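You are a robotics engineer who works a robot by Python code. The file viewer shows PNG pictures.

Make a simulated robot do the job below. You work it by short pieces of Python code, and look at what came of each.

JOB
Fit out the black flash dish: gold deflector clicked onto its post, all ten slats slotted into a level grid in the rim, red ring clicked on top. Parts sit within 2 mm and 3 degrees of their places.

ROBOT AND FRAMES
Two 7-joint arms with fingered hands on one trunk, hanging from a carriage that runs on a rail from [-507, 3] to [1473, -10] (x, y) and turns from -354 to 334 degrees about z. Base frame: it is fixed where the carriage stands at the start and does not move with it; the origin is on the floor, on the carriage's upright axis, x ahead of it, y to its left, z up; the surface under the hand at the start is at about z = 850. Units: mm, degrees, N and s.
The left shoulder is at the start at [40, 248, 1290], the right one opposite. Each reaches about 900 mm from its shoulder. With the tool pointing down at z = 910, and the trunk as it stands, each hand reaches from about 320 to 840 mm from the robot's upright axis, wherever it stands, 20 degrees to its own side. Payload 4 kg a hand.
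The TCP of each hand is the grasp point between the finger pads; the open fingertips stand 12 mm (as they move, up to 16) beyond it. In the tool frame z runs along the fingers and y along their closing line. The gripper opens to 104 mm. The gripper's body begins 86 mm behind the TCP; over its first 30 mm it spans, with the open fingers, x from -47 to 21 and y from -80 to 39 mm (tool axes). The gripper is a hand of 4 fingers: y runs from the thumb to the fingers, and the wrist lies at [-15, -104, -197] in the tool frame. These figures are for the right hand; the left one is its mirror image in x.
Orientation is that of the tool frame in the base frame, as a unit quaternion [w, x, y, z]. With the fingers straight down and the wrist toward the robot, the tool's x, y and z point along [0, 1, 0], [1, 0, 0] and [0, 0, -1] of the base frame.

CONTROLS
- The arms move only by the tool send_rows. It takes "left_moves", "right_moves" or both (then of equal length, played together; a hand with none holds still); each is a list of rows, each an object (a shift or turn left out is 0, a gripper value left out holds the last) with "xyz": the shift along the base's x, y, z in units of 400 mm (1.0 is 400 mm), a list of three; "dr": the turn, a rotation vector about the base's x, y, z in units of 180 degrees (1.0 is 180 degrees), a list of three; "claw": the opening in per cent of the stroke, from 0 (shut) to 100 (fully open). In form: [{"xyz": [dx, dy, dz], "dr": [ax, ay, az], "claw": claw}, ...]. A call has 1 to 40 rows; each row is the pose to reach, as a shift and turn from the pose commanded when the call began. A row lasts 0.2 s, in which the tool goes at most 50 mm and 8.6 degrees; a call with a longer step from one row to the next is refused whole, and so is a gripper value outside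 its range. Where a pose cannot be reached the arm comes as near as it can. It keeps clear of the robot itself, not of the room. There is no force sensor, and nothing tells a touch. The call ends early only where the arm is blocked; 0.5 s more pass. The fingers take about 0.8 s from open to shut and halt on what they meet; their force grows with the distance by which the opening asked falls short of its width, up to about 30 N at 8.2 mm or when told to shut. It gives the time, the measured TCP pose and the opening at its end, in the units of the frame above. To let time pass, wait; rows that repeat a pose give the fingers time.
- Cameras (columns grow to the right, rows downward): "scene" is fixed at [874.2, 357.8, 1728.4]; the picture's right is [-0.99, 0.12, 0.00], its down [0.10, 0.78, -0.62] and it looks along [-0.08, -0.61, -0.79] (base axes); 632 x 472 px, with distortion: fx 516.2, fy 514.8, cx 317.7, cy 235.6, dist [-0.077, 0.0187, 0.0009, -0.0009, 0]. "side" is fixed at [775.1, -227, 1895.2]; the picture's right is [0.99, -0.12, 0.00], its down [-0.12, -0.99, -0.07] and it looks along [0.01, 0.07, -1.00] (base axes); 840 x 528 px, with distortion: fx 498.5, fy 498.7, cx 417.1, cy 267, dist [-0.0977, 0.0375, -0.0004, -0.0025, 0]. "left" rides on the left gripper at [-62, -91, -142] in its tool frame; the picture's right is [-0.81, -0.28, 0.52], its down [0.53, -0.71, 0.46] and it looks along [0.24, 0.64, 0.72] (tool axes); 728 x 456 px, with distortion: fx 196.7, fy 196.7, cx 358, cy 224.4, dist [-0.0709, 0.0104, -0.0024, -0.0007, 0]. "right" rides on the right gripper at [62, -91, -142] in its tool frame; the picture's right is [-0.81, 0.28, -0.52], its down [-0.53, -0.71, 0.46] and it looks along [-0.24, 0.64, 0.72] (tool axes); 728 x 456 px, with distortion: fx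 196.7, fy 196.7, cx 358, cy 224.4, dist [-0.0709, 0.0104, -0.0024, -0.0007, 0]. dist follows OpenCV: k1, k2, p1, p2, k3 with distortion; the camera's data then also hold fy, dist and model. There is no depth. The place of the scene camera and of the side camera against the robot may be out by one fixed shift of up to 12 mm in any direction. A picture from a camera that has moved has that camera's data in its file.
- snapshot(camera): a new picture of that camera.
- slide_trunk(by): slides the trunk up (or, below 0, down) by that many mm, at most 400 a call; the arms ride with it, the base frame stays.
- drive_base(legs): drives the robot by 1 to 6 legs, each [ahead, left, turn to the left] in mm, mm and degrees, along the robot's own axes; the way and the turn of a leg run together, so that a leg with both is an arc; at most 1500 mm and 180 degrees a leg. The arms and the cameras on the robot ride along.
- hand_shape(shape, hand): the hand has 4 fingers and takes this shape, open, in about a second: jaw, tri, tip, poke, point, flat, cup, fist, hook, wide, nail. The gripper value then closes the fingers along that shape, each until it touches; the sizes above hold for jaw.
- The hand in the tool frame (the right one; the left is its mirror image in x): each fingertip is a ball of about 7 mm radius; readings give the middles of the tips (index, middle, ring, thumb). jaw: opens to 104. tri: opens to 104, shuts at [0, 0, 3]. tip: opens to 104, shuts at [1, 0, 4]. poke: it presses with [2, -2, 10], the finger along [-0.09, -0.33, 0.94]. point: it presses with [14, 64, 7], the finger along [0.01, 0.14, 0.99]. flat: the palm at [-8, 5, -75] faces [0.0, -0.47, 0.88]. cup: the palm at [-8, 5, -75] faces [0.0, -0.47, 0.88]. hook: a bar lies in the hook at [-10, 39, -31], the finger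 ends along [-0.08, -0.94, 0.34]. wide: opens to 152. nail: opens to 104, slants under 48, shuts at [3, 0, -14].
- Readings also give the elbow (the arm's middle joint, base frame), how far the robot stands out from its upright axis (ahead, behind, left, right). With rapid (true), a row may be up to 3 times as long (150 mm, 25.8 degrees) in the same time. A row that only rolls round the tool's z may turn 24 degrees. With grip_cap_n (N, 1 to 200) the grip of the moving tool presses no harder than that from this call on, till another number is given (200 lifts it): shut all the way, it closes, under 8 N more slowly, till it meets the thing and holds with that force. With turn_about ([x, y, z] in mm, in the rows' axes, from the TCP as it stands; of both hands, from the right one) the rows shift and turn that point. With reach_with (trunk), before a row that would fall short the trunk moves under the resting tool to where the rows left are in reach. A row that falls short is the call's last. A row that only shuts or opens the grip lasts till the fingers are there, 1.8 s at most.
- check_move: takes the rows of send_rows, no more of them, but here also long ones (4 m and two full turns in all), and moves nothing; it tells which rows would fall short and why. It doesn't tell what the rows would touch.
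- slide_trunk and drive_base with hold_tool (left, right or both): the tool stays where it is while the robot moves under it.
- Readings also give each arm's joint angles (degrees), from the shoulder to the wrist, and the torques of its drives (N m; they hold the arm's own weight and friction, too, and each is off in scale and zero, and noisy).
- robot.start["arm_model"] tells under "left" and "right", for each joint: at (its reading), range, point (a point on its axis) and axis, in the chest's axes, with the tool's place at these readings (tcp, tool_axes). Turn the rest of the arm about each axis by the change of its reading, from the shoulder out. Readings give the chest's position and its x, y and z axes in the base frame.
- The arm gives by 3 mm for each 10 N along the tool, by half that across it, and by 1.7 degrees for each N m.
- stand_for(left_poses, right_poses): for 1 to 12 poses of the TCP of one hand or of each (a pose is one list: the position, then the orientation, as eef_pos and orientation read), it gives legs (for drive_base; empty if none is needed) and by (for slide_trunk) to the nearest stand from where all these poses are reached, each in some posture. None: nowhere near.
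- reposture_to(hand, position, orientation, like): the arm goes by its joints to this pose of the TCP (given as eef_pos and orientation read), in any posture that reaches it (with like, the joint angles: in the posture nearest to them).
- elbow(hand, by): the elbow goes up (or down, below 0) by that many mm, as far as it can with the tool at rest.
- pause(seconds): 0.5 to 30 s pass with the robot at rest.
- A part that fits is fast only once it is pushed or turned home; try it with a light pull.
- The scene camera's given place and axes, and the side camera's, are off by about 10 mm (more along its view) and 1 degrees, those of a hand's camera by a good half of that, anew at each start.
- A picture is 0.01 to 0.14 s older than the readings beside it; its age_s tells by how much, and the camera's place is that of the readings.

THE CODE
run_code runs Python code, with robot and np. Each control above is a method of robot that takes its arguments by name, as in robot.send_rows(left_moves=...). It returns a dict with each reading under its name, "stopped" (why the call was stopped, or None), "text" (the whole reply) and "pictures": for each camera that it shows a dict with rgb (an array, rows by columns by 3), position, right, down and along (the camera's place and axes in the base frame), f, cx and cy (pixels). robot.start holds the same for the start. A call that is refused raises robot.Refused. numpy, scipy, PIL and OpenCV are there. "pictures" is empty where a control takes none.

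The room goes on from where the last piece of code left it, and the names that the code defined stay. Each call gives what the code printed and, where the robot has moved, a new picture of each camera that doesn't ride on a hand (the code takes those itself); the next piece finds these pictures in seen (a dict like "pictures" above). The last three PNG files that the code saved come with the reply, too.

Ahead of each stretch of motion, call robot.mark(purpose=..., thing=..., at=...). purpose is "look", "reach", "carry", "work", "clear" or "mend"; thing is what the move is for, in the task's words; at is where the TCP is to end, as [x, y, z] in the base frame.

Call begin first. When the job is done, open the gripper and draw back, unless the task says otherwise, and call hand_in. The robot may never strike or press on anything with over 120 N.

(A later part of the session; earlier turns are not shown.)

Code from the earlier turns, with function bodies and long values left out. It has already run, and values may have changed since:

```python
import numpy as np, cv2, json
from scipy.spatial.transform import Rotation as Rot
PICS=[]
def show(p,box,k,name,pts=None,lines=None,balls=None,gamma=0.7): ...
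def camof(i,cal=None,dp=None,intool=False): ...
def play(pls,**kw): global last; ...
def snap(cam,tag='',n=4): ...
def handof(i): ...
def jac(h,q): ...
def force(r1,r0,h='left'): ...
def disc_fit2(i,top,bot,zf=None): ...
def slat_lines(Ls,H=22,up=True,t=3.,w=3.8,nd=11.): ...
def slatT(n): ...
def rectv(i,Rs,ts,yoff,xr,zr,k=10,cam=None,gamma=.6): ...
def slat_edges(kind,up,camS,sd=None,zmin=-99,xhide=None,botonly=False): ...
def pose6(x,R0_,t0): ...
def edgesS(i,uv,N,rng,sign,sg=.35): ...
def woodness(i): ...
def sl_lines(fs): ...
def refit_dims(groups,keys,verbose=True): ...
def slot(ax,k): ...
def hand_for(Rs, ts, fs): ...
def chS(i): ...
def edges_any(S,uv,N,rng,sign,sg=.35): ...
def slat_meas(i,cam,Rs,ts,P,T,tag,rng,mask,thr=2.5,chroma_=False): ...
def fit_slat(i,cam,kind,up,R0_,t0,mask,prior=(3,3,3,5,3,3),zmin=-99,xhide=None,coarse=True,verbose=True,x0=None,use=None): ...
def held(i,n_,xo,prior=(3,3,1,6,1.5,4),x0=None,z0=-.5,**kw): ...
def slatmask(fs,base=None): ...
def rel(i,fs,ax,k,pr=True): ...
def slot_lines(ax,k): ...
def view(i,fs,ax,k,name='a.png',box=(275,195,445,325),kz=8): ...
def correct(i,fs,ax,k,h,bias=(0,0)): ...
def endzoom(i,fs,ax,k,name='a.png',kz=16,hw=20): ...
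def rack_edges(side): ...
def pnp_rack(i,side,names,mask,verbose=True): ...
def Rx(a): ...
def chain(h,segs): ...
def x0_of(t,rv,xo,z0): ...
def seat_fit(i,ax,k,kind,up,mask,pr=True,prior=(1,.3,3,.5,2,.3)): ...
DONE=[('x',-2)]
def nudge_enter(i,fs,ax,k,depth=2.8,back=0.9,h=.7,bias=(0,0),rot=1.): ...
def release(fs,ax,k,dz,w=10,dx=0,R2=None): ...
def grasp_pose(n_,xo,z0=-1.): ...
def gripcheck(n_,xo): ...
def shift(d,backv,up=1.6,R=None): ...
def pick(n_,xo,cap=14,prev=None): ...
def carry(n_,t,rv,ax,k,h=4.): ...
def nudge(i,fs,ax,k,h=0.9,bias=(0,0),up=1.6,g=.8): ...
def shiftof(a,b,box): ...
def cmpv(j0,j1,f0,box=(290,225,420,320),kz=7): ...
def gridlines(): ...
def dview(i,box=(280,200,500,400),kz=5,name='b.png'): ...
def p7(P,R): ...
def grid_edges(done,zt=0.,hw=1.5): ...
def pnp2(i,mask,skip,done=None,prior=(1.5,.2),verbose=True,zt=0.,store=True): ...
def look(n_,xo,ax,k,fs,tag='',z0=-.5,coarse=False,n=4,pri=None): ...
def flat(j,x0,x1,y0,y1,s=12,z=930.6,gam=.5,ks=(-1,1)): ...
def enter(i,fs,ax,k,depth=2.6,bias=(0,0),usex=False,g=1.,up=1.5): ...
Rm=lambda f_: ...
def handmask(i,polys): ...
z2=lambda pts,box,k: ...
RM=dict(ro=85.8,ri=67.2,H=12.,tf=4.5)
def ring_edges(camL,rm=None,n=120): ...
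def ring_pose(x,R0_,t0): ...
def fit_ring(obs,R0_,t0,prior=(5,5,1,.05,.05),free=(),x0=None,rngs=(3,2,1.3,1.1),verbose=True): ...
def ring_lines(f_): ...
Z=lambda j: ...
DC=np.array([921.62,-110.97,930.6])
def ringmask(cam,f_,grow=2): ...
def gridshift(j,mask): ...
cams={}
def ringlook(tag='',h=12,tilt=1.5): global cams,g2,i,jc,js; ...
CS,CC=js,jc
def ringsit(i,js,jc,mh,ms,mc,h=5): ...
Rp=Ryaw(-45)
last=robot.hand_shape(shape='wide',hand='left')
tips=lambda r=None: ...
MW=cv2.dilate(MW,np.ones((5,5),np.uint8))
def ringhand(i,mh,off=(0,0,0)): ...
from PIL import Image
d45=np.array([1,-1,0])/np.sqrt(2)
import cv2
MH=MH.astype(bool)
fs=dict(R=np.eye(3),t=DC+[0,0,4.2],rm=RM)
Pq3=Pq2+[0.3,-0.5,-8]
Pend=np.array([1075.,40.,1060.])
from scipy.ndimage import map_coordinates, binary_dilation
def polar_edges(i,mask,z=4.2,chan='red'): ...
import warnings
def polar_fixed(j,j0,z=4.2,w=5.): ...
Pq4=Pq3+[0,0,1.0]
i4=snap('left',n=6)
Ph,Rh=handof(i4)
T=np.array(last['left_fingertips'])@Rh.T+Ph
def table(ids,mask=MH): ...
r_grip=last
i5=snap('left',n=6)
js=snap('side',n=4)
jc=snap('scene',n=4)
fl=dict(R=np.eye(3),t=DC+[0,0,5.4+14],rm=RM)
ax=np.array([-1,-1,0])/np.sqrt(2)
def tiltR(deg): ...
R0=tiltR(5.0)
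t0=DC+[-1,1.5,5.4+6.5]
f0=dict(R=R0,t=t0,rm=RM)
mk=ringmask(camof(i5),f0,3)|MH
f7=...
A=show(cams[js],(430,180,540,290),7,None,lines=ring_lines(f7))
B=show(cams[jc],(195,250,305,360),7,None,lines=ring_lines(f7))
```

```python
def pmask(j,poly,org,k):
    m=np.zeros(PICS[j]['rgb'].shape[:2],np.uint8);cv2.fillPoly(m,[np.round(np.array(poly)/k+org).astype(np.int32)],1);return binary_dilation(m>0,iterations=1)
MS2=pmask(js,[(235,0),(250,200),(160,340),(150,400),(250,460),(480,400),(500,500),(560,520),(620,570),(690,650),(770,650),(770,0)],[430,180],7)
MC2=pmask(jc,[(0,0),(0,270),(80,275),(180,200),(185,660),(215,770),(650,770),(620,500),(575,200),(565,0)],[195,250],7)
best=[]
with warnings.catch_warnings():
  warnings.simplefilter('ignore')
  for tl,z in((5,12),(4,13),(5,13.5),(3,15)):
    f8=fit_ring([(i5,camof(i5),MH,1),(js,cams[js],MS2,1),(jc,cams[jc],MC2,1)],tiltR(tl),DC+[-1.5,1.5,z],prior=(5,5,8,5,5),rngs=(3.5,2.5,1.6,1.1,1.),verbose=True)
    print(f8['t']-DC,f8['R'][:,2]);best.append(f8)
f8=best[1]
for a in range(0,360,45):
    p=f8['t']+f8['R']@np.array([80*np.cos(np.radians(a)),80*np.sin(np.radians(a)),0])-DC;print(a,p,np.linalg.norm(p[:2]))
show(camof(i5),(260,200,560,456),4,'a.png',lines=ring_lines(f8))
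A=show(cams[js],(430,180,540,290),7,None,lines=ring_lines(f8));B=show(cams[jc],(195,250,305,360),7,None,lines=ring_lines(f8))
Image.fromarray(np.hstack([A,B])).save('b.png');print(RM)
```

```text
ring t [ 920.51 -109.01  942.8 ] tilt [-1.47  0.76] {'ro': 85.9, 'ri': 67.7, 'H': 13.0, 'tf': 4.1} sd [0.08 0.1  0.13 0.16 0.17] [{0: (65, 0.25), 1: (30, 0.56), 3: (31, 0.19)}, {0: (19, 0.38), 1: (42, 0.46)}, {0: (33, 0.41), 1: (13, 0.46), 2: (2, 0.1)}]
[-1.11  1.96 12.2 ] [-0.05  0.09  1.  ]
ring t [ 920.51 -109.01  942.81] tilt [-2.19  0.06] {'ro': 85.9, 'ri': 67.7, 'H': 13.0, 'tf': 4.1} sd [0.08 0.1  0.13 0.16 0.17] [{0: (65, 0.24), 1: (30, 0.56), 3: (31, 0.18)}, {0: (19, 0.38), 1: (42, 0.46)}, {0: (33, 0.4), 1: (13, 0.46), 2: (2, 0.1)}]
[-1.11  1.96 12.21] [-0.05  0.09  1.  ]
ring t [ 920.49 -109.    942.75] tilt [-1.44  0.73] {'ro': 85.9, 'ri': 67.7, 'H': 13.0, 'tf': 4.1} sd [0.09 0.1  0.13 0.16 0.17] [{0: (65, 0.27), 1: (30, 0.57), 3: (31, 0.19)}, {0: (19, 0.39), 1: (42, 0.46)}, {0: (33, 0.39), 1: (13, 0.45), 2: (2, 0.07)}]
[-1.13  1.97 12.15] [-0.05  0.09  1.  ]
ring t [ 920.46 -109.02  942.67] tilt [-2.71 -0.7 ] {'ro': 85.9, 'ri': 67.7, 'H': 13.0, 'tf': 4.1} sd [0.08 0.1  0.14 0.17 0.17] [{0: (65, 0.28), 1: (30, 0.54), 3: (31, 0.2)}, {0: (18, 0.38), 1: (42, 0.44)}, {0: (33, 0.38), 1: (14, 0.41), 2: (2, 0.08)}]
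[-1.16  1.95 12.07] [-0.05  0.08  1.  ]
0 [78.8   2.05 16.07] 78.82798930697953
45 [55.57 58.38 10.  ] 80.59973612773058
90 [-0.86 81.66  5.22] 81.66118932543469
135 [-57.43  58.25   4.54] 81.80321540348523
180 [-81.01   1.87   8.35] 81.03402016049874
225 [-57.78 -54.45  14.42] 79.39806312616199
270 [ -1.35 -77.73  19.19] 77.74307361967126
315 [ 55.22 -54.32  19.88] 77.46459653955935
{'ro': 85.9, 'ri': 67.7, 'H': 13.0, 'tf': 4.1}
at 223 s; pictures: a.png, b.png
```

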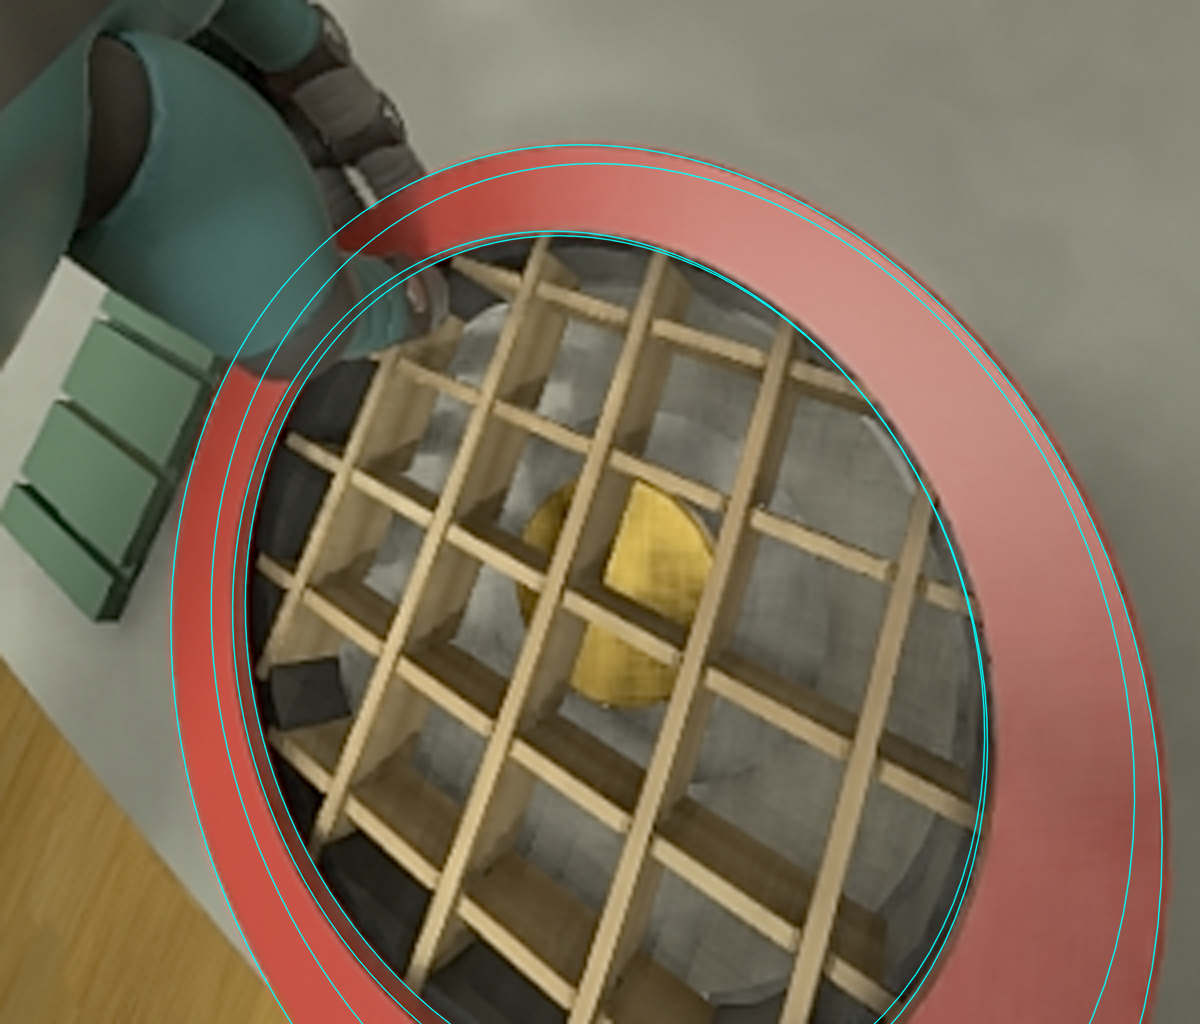

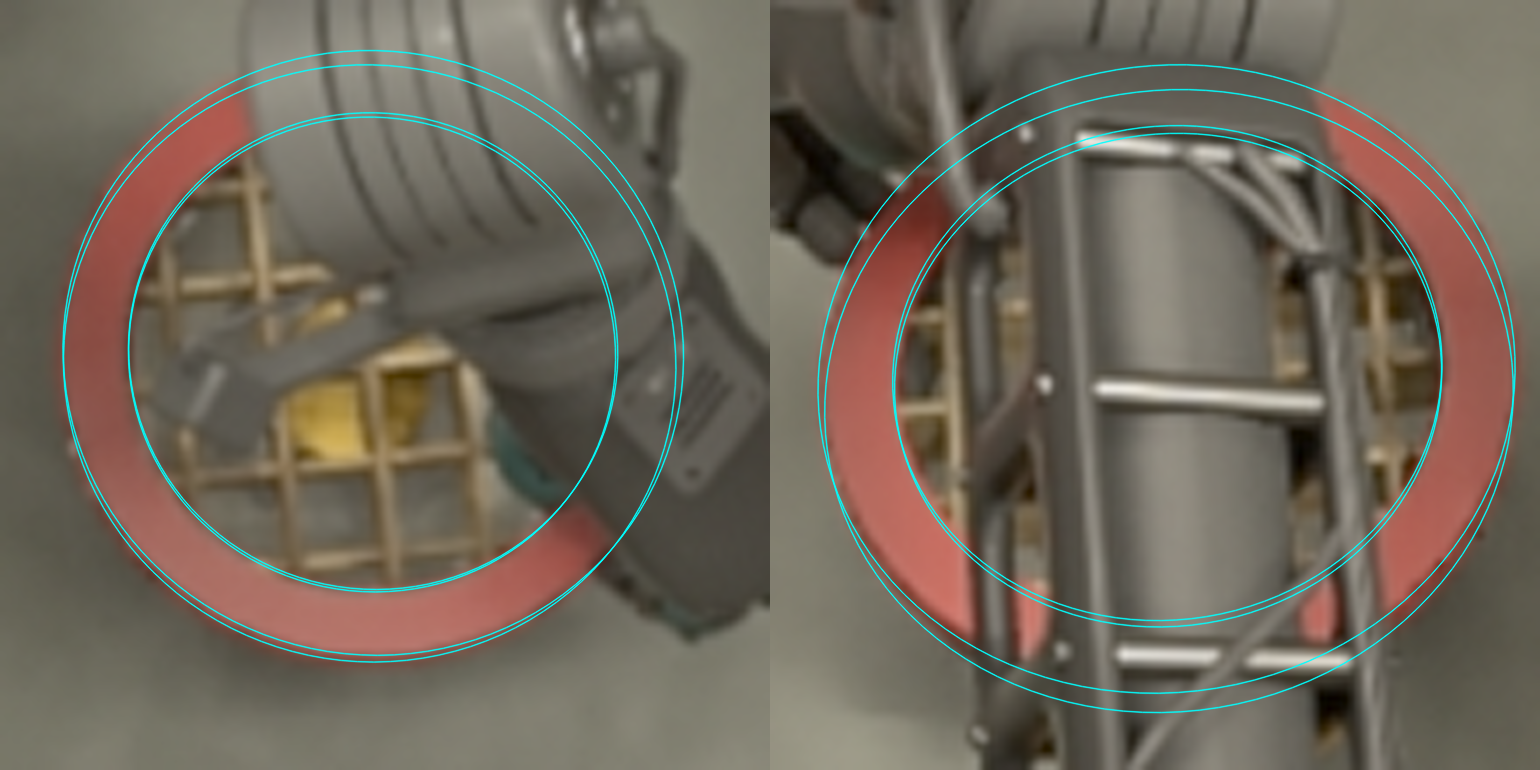

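```python
Pq5=Pq4+[0.3,-0.5,0.5]
robot.mark(purpose='mend',thing='red ring',at=list(Pq5))
play({'left':[(Pq5+[0,0,10],Rp,None),(Pq5+[0,0,6.5],Rp,None),(Pq5+[0,0,3],Rp,None),(Pq5,Rp,None)]})
print(force(last,r_grip))
i6=snap('left',n=6);f9=ringhand(i6,MH)
table((138,144,i6))
show(camof(i6),(260,200,560,456),4,'a.png',lines=ring_lines(dict(R=np.eye(3),t=DC+[0,0,5.4],rm=RM)))
```

```text
left t 224.3 stop None cmd [ 977.08 -166.63  937.5 ] err [0.22 0.93 0.2 ] rot [ 0.41 -0.08 -0.23] w 12.4
   tips [[-6.0, 13.0, 3.2], [11.6, 12.6, 4.1], [26.4, 9.1, -0.1], [-0.4, -13.7, 3.1]] q [56.4, 9.7, -83.9, 102.1, 31.1, -70.3, 46.9] tq [14.11, -4.24, 7.66, 4.26, -0.31, 0.69, 0.19] elb [880.7, 267.3, 1113.2]
[ 0.64 -0.99 -0.93]
pnp2 148 dp [-0.32 -0.02  0.86  0.05 -0.07 -0.14] was [-0.32 -0.02  0.86  0.05 -0.07 -0.14] n 0 269 med nan 0.11 hand [ 977.05 -165.16  938.26] sd [0.06 0.05 0.22 0.12 0.12 0.04]
hand-cmd [-0.04  1.48  0.76]
  ring -> [0.32 0.68 6.45] tilt [-1.11 -0.75]
  ring -> [0.57 0.84 6.96] tilt [-1.45 -0.2 ]
red o   10    30    50    70    90   110   130   150   170   190   210   230   250   270   290   310   330   350
138     0.5   0.5   0.4   0.1   nan   nan   nan   nan   nan   0.7   0.7   0.4   0.4   0.3   0.2   nan   nan   nan
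144     1.2   1.1   1.1   0.8   nan   nan   nan   nan   nan   1.0   1.1   1.1   1.1   1.1   1.1   nan   nan   nan
148     1.9   1.9   1.9   1.7   nan   nan   nan   nan   nan   1.2   1.3   1.3   1.1   1.3   1.5   1.6   nan   nan
red i   10    30    50    70    90   110   130   150   170   190   210   230   250   270   290   310   330   350
138    -0.0   0.3   0.3   0.3   0.0   nan   nan   nan   0.1   0.2   0.5   0.2   0.1   0.2  -0.0   nan   nan   nan
144     0.1   0.3   0.6   0.5   0.3   nan   nan   nan   0.2   0.5   0.8   0.7   0.7   0.8   0.7   nan   nan   nan
148     0.1   0.2   0.5   0.6   0.6   nan   nan   nan   0.7   0.8   1.1   0.7   0.6   0.8   0.8   nan   nan   nan
at 224 s; pictures: scene, side, a.png
```

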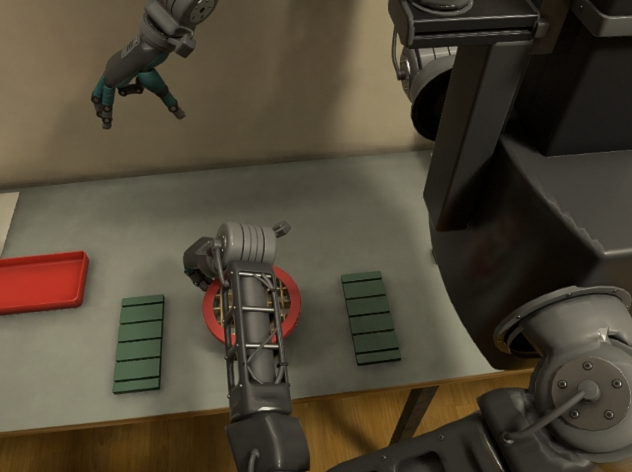

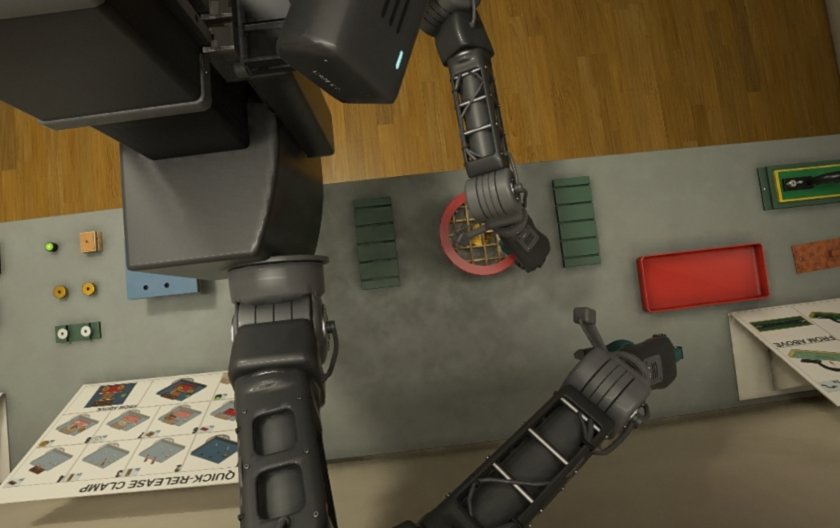

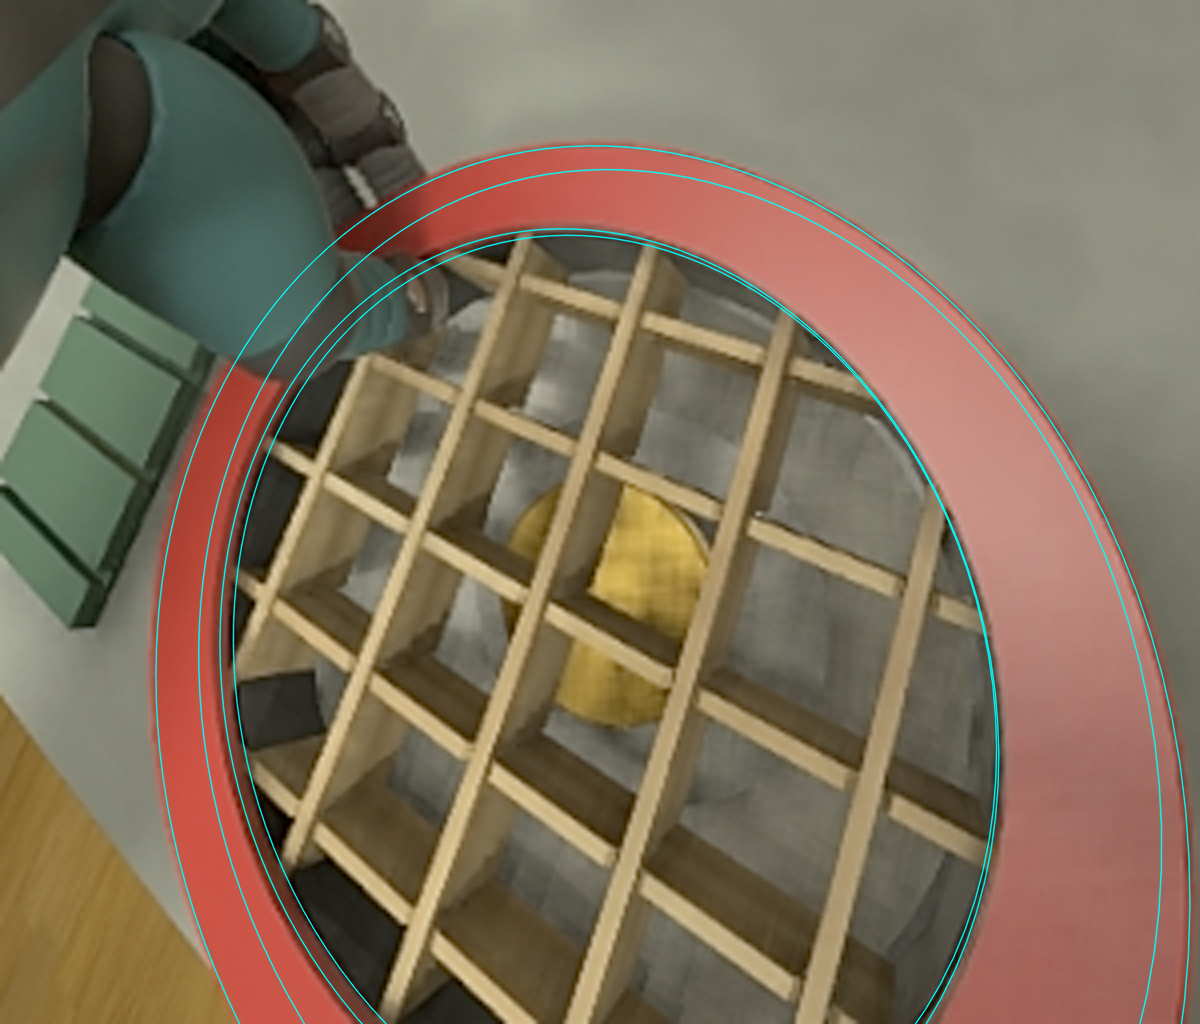

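```python
Ppr=np.array([920.8,-112.6,945.])
robot.mark(purpose='mend',thing='red ring',at=list(Ppr))
play({'left':[(Pq5,Rp,17)]},grip_cap_n=200)
pl=[(Pq5+[0,0,6],Rp,17),(Pq5+[0,0,16],Rp,17)]
for t,z,c in [(.08,960,40),(.28,962,65),(.52,962,91),(.76,960,91),(.93,955,91),(1,950,91),(1,945,91)]:
    p=Pq5+(Ppr-Pq5)*t;p[2]=z;pl.append((p,Rp,c))
play({'left':pl})
free=last
i7=snap('left',n=6);f10=ringhand(i7,MW)
Ph,Rh=handof(i7)
T=np.array(last['left_fingertips'])@Rh.T+Ph; print(T-DC, np.linalg.norm((T-DC)[:,:2],axis=1))
show(camof(i7),(250,150,500,400),4,'a.png',lines=ring_lines(f10),balls=T)
```

```text
left t 225.3 stop None cmd [ 977.08 -166.63  937.5 ] err [-0.08  0.93  0.2 ] rot [ 0.34 -0.23 -0.08] w 24.7
   tips [[-6.5, 21.1, 3.8], [11.3, 20.5, 3.9], [26.5, 20.1, -0.4], [0.0, -21.4, 3.0]] q [56.4, 9.7, -83.9, 102.2, 31.1, -70.3, 46.9] tq [14.41, -4.18, 7.79, 4.26, -0.42, 0.61, 0.18] elb [881.2, 267.2, 1114.7]
left t 227.5 stop None cmd [ 920.8 -112.6  945. ] err [ 0.4  0.4 -0.5] rot [ 0.34 -0.23 -0.08] w 140.4
   tips [[-5.9, 75.7, -9.0], [11.2, 75.4, -6.7], [27.7, 75.9, -10.8], [-0.2, -77.5, -8.5]] q [54.1, 19.2, -85.8, 118.8, 27.3, -75.5, 52.2] tq [12.78, -2.57, 7.18, 4.16, -0.5, 0.67, 0.14] elb [869.2, 319.8, 1107.6]
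pnp2 149 dp [ 0.    0.87 -0.04  0.39  0.04  0.08] was [ 0.    0.87 -0.04  0.39  0.04  0.08] n 0 183 med nan 0.09 hand [ 919.42 -112.3   944.86] sd [0.14 0.08 0.28 0.22 0.18 0.08]
hand-cmd [-1.38  0.3  -0.14]
  ring -> [-0.26  0.01  5.23] tilt [ 0.3  -0.33]
  ring -> [-0.34  0.04  5.29] tilt [ 0.28 -0.28]
[[ 47.18 -59.12  22.55]
 [ 59.05 -46.78  20.43]
 [ 71.06 -35.51  24.71]
 [-57.19  53.17  23.42]] [75.64 75.34 79.44 78.09]
at 228 s; pictures: scene, side, a.png
```

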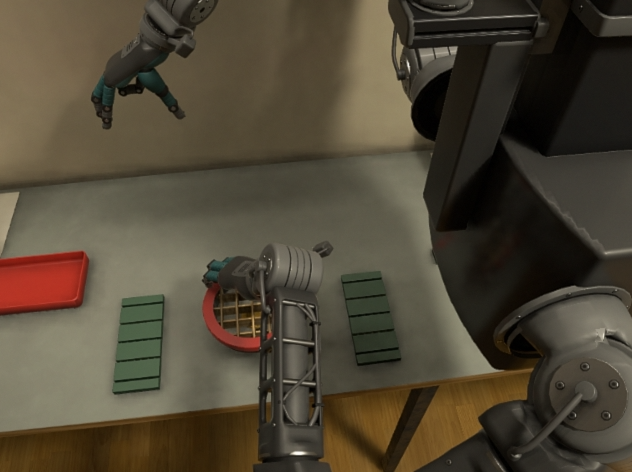

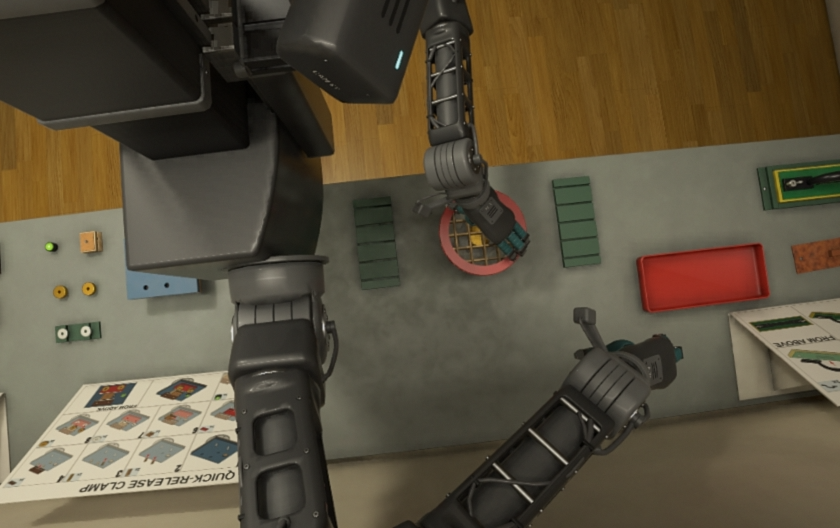

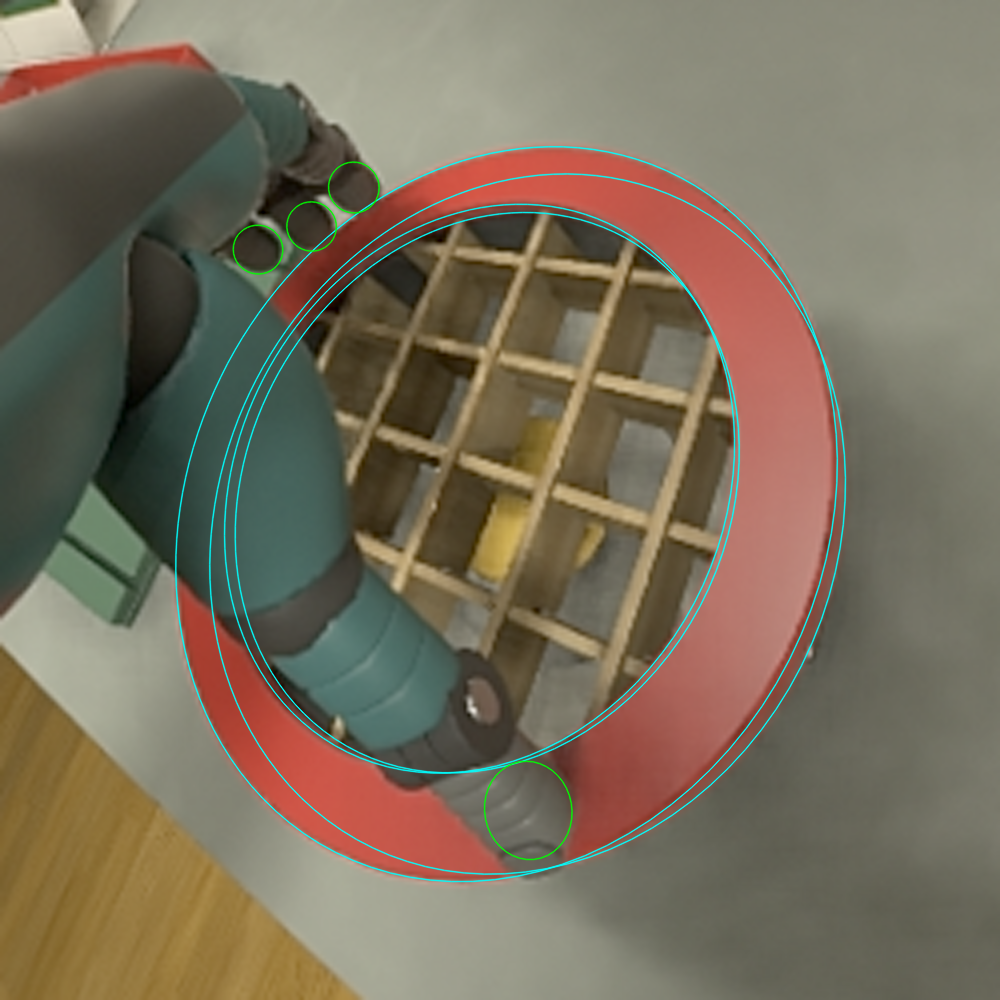

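```python
robot.mark(purpose='work',thing='red ring',at=[Ppr[0],Ppr[1],922])
play({'left':[(np.r_[Ppr[:2],z],Rp,None) for z in(939,934,930,927,924.5,922)]})
print(force(last,free))
i8=snap('left',n=6);f11=ringhand(i8,MW)
Ph,Rh=handof(i8)
T=np.array(last['left_fingertips'])@Rh.T+Ph; print(T-DC, np.linalg.norm((T-DC)[:,:2],axis=1))
show(camof(i8),(250,150,500,400),4,'a.png',lines=ring_lines(f11),balls=T)
```

```text
left t 229.2 stop None cmd [ 920.8 -112.6  922. ] err [-0.3 -0.2 10.4] rot [-0.1  -0.66 -0.08] w 138.9
   tips [[-5.8, 72.2, -7.5], [11.1, 75.4, -9.0], [27.7, 75.9, -10.8], [0.7, -76.1, -7.3]] q [52.8, 19.4, -86.6, 118.1, 25.1, -73.9, 52.3] tq [6.94, 0.83, -0.05, -3.86, 0.47, -0.32, 0.03] elb [862.0, 319.8, 1099.3]
[  4.78  -5.87 -25.91]
pnp2 150 dp [ 0.13  1.11 -0.27  0.5   0.    0.13] was [ 0.13  1.11 -0.27  0.5   0.    0.13] n 0 178 med nan 0.08 hand [ 919.82 -112.85  934.07] sd [0.16 0.07 0.26 0.21 0.16 0.08]
hand-cmd [-0.98 -0.25 12.07]
  ring -> [ 0.03 -0.02  4.07] tilt [ 0.3  -0.11]
  ring -> [ 0.08 -0.06  4.05] tilt [ 0.34 -0.14]
[[ 45.06 -57.06  11.35]
 [ 59.24 -47.38  13.11]
 [ 71.3  -36.    15.14]
 [-55.24  52.37  10.29]] [72.71 75.86 79.88 76.12]
at 229 s; pictures: scene, side, a.png
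```

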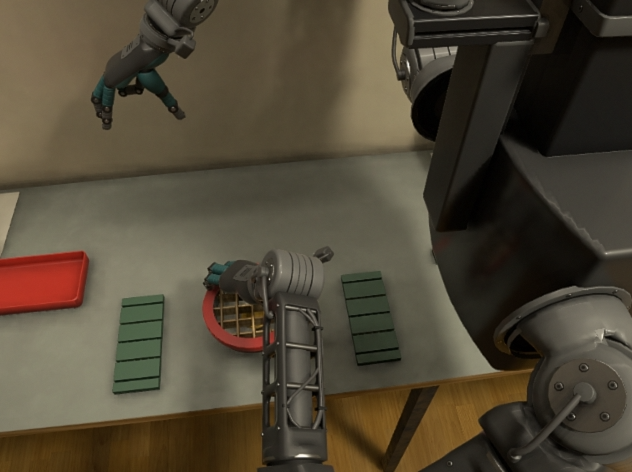

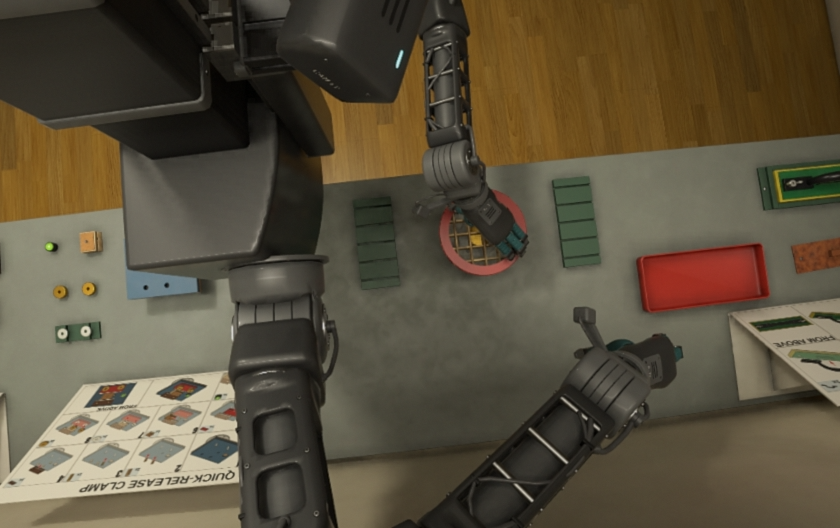

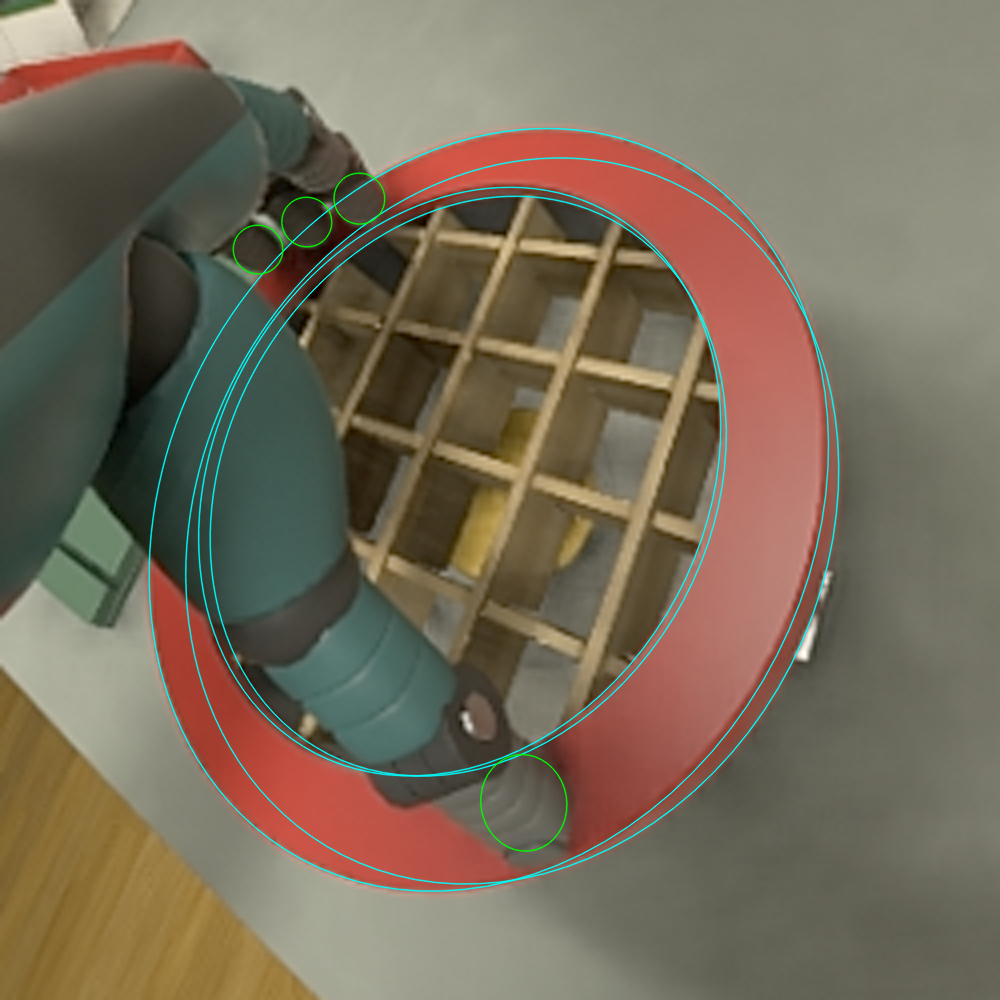

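```python
Pq6=np.array([976.8,-166.0,945.])
robot.mark(purpose='reach',thing='red ring',at=[976.8,-166.0,936])
pl=[(np.r_[Ppr[:2],z],Rp,None) for z in(930,941,952)]
for t,z,c in [(.1,958,60),(.3,961,30),(.54,961,17),(.76,960,17),(.92,957,17),(1,953,17),(1,949,17),(1,945,17)]:
    p=Ppr+(Pq6-Ppr)*t;p[2]=z;pl.append((p,Rp,c))
play({'left':pl})
i9=snap('left',n=6);f12=ringhand(i9,MH)
Ph,Rh=handof(i9)
T=np.array(last['left_fingertips'])@Rh.T+Ph; print(T-DC, np.linalg.norm((T-DC)[:,:2],axis=1))
table((137,144,i9))
show(camof(i9),(260,200,560,456),4,'a.png',lines=ring_lines(fs),balls=T)
```

```text
left t 232.0 stop None cmd [ 976.8 -166.   945. ] err [-1.4 -0.9 -0.4] rot [ 0.34 -0.23 -0.18] w 27.6
   tips [[-5.2, 14.9, 3.1], [10.7, 18.0, 3.3], [26.6, 21.1, -0.1], [0.2, -19.3, 2.0]] q [57.3, 9.6, -83.8, 102.8, 31.9, -71.0, 47.4] tq [14.03, -4.4, 7.78, 4.07, -0.46, 0.57, 0.17] elb [883.3, 267.1, 1116.0]
pnp2 151 dp [ 0.28  0.81 -0.2   0.07 -0.13 -0.1 ] was [ 0.28  0.81 -0.2   0.07 -0.13 -0.1 ] n 0 275 med nan 0.1 hand [ 975.75 -165.97  944.7 ] sd [0.07 0.05 0.23 0.12 0.13 0.04]
hand-cmd [-1.05  0.03 -0.3 ]
  ring -> [1.07 0.05 4.64] tilt [-0.13  0.81]
  ring -> [1.02 0.81 4.83] tilt [-0.97  0.84]
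[[ 60.96 -69.21  10.9 ]
 [ 74.42 -60.2   10.83]
 [ 87.87 -51.21  14.35]
 [ 40.67 -41.16  12.17]] [ 92.23  95.72 101.71  57.87]
red o   10    30    50    70    90   110   130   150   170   190   210   230   250   270   290   310   330   350
137     0.4   0.4   0.4   0.3   nan   nan   nan   nan   nan   0.7   0.7   0.6   0.4   0.3   0.3   0.3   nan   nan
144     1.2   1.1   1.1   0.8   nan   nan   nan   nan   nan   1.0   1.1   1.1   1.1   1.1   1.1   nan   nan   nan
151     0.4   0.5   0.4   0.3   nan   nan   nan   nan   nan   0.6   0.7   0.6   0.4   0.3   0.3   0.3   nan   nan
red i   10    30    50    70    90   110   130   150   170   190   210   230   250   270   290   310   330   350
137    -0.1   0.1   0.3   0.2  -0.0   nan   nan   nan   0.2   0.3   0.5   0.3   0.1   0.2   0.0  -0.1   nan   nan
144     0.1   0.3   0.6   0.5   0.3   nan   nan   nan   0.2   0.5   0.8   0.7   0.7   0.8   0.7   nan   nan   nan
151    -0.1   0.2   0.3   0.2   0.0   nan   nan   nan   0.1   0.2   0.5   0.3   0.1   0.2   0.0   0.1   nan   nan
at 232 s; pictures: scene, side, a.png
```

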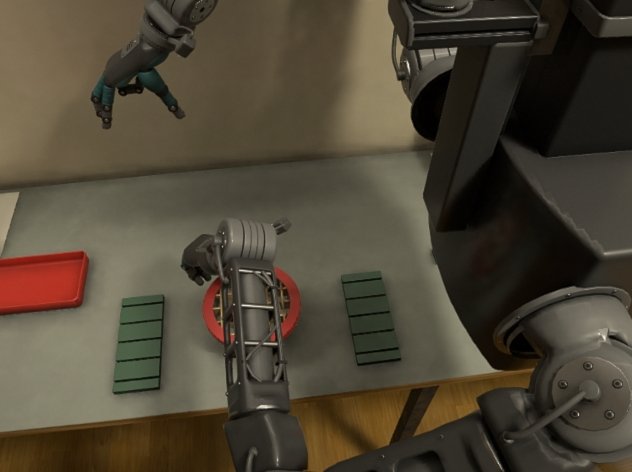

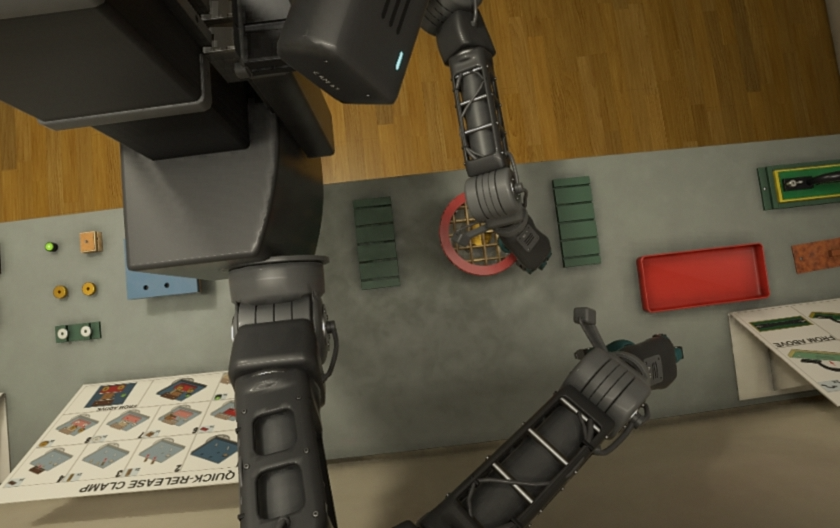

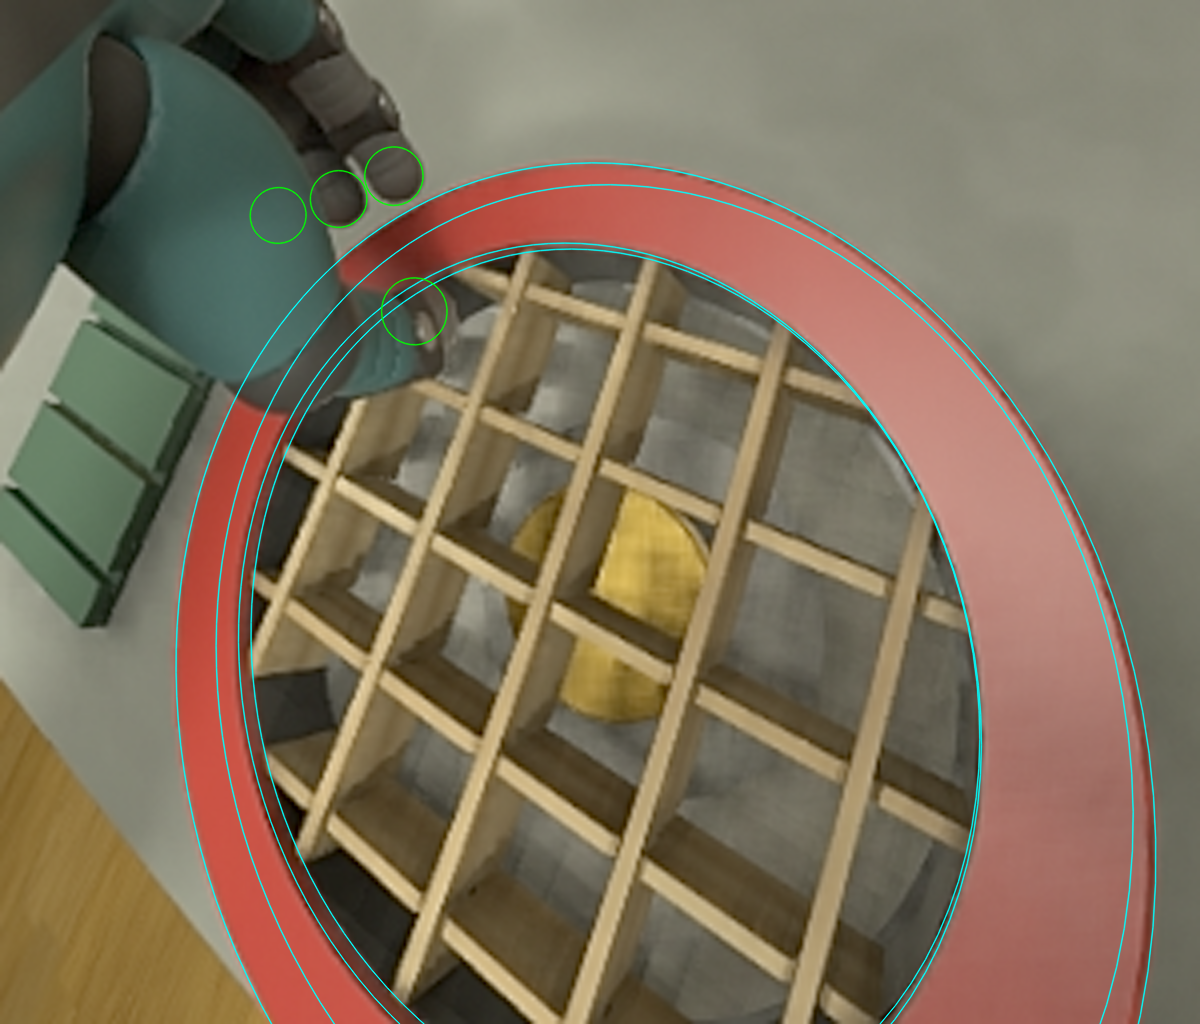

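```python
Pq7=np.array([977.2,-166.0,936.])
play({'left':[(Pq7+[0,0,6.5],Rp,19.5),(Pq7+[0,0,3],Rp,19.5),(Pq7,Rp,19.5)]})
r_free=last
play({'left':[(Pq7,Rp,0)]},grip_cap_n=8)
r_grip=last;print(force(r_grip,r_free))
ia=snap('left',n=6);ringhand(ia,MH)
robot.mark(purpose='work',thing='red ring',at=list(Pq7+[0,0,2.2]))
play({'left':[(Pq7+[0,0,1.1],Rp,None),(Pq7+[0,0,2.2],Rp,None)]})
print(force(last,r_grip),force(last,r_free))
ib=snap('left',n=6);ringhand(ib,MH)
table((137,144,ia,ib))
```

```text
left t 233.0 stop None cmd [ 977.2 -166.   936. ] err [-1.1 -0.8 -1.4] rot [ 0.34 -0.23 -0.18] w 29.3
   tips [[-5.9, 21.6, 3.4], [11.7, 21.6, 4.0], [27.1, 21.6, 0.0], [0.2, -21.3, 2.8]] q [56.6, 9.8, -84.3, 102.0, 31.1, -70.0, 47.2] tq [14.35, -3.74, 7.84, 4.02, -0.47, 0.66, 0.22] elb [882.9, 267.2, 1113.5]
left t 234.5 stop None cmd [ 977.2 -166.   936. ] err [ 0.3  0.6 -0.7] rot [ 0.41 -0.08 -0.23] w 13.1
   tips [[-5.8, 12.4, 4.0], [11.0, 12.8, 4.1], [28.2, 9.5, -0.4], [-0.1, -14.3, 2.7]] q [56.6, 9.7, -84.3, 101.9, 31.2, -69.9, 47.1] tq [14.2, -4.0, 7.3, 4.15, -0.03, 0.26, 0.14] elb [882.9, 267.2, 1113.5]
[-2.13  2.32  0.58]
pnp2 152 dp [ 0.78  1.71 -0.12  0.01 -0.18 -0.15] was [ 0.78  1.71 -0.12  0.01 -0.18 -0.15] n 0 260 med nan 0.11 hand [ 977.53 -165.62  935.55] sd [0.06 0.05 0.23 0.12 0.12 0.04]
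hand-cmd [ 0.33  0.38 -0.45]
  ring -> [1.1  0.05 4.61] tilt [-0.02  0.85]
  ring -> [1.12 0.72 4.93] tilt [-0.8   1.04]
left t 235.2 stop None cmd [ 977.2 -166.   938.2] err [ 1.8 -1.  -4. ] rot [ 0.51 -0.04 -0.23] w 12.8
   tips [[-5.8, 12.4, 4.0], [11.0, 12.8, 4.1], [27.3, 8.7, 0.6], [-0.1, -14.3, 2.7]] q [56.6, 9.7, -84.2, 101.9, 31.3, -70.1, 47.1] tq [15.17, -5.36, 8.22, 5.46, -0.01, 0.4, 0.17] elb [881.2, 269.5, 1113.5]
[-1.48  0.78  3.91] [-3.61  3.1   4.49]
pnp2 153 dp [ 0.97  2.06  0.12 -0.01 -0.12 -0.12] was [ 0.97  2.06  0.12 -0.01 -0.12 -0.12] n 0 263 med nan 0.11 hand [ 977.47 -165.58  936.08] sd [0.06 0.05 0.23 0.12 0.12 0.04]
hand-cmd [ 0.27  0.42 -2.12]
  ring -> [1.07 0.07 4.53] tilt [-0.1   0.69]
  ring -> [1.01 0.79 4.78] tilt [-0.81  0.79]
red o   10    30    50    70    90   110   130   150   170   190   210   230   250   270   290   310   330   350
137     0.4   0.4   0.4   0.3   nan   nan   nan   nan   nan   0.7   0.7   0.6   0.4   0.3   0.3   0.3   nan   nan
144     1.2   1.1   1.1   0.8   nan   nan   nan   nan   nan   1.0   1.1   1.1   1.1   1.1   1.1   nan   nan   nan
152     0.6   0.5   0.4   0.1   nan   nan   nan   nan   nan   0.7   0.6   0.6   0.4   0.3   0.3   0.3   nan   nan
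153     0.6   0.5   0.4   0.2   nan   nan   nan   nan   nan   0.7   0.7   0.5   0.4   0.3   0.3   0.2   nan   nan
red i   10    30    50    70    90   110   130   150   170   190   210   230   250   270   290   310   330   350
137    -0.1   0.1   0.3   0.2  -0.0   nan   nan   nan   0.2   0.3   0.5   0.3   0.1   0.2   0.0  -0.1   nan   nan
144     0.1   0.3   0.6   0.5   0.3   nan   nan   nan   0.2   0.5   0.8   0.7   0.7   0.8   0.7   nan   nan   nan
152    -0.1   0.3   0.3   0.3   nan   nan   nan   nan   0.1   0.2   0.5   0.3   0.2   0.1  -0.0   nan   nan   nan
153    -0.1   0.1   0.3   0.2   nan   nan   nan   nan   0.1   0.3   0.5   0.3   0.1   0.1  -0.0   nan   nan   nan
at 235 s; pictures: scene, side
```

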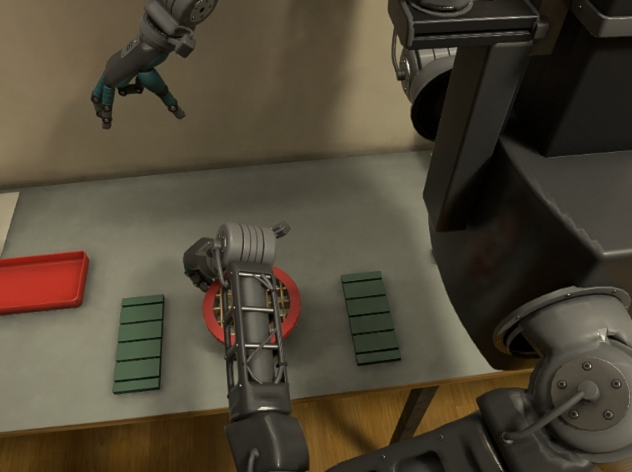

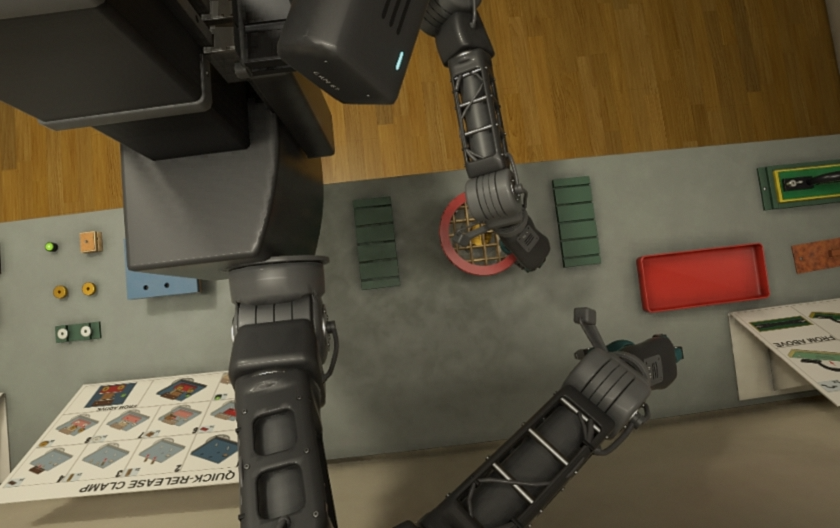

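```python
robot.mark(purpose='clear',thing='red ring',at=list(Pend))
play({'left':[(Pq7+[0,0,-0.5],Rp,None)]})
print(force(last,r_free))
play({'left':[(Pq7+[0,0,-0.5],Rp,19.5)]})
print(force(last,r_free))
ic=snap('left',n=6);ringhand(ic,MH)
Ph,Rh=handof(ic)
T=np.array(last['left_fingertips'])@Rh.T+Ph; print(T-DC, np.linalg.norm((T-DC)[:,:2],axis=1))
table((137,144,ic))
show(camof(ic),(290,200,460,330),6,'a.png',lines=ring_lines(fs),balls=T)
```

```text
left t 235.5 stop None cmd [ 977.2 -166.   935.5] err [ 1.8 -1.1 -1.8] rot [ 0.41 -0.08 -0.23] w 12.8
   tips [[-5.8, 12.4, 4.0], [11.0, 12.8, 4.1], [27.3, 8.7, 0.6], [-0.1, -14.3, 2.7]] q [56.6, 9.7, -84.3, 101.9, 31.1, -69.9, 47.1] tq [13.44, -3.96, 6.9, 4.41, -0.06, 0.51, 0.24] elb [880.4, 268.5, 1108.0]
[-1.88  0.6  -0.73]
left t 236.7 stop None cmd [ 977.2 -166.   935.5] err [-0.9  0.1 -2.1] rot [ 0.56 -0.14 -0.18] w 30.9
   tips [[-5.8, 22.4, 4.0], [11.1, 22.0, 5.2], [28.2, 21.1, -0.4], [0.0, -22.1, 3.5]] q [56.4, 9.7, -84.3, 102.0, 31.0, -70.0, 47.2] tq [14.75, -4.63, 7.74, 4.09, -0.44, 0.62, 0.19] elb [880.4, 268.5, 1108.0]
[-0.39  0.23  0.61]
pnp2 154 dp [-0.48  1.01 -0.24  0.04 -0.08 -0.14] was [-0.48  1.01 -0.24  0.04 -0.08 -0.14] n 0 258 med nan 0.1 hand [ 976.21 -165.66  934.73] sd [0.06 0.05 0.22 0.12 0.12 0.04]
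hand-cmd [-0.99  0.34 -0.77]
  ring -> [0.07 0.07 4.5 ] tilt [-0.27 -0.2 ]
  ring -> [0.94 0.87 4.83] tilt [-1.13  0.6 ]
[[ 66.29 -74.63   0.03]
 [ 77.99 -62.43  -1.03]
 [ 89.46 -49.77   4.71]
 [ 39.02 -38.99   0.68]] [ 99.82  99.9  102.38  55.16]
red o   10    30    50    70    90   110   130   150   170   190   210   230   250   270   290   310   330   350
137     0.4   0.4   0.4   0.3   nan   nan   nan   nan   nan   0.7   0.7   0.6   0.4   0.3   0.3   0.3   nan   nan
144     1.2   1.1   1.1   0.8   nan   nan   nan   nan   nan   1.0   1.1   1.1   1.1   1.1   1.1   nan   nan   nan
154     0.6   0.5   0.4   0.0   nan   nan   nan   nan   nan   0.7   0.7   0.5   0.4   0.4   0.3   nan   nan   nan
red i   10    30    50    70    90   110   130   150   170   190   210   230   250   270   290   310   330   350
137    -0.1   0.1   0.3   0.2  -0.0   nan   nan   nan   0.2   0.3   0.5   0.3   0.1   0.2   0.0  -0.1   nan   nan
144     0.1   0.3   0.6   0.5   0.3   nan   nan   nan   0.2   0.5   0.8   0.7   0.7   0.8   0.7   nan   nan   nan
154    -0.0   0.3   0.4   0.2   0.1   nan   nan   nan   0.1   0.3   0.5   0.3   0.2   0.2  -0.0   nan   nan   nan
at 237 s; pictures: scene, side, a.png
```

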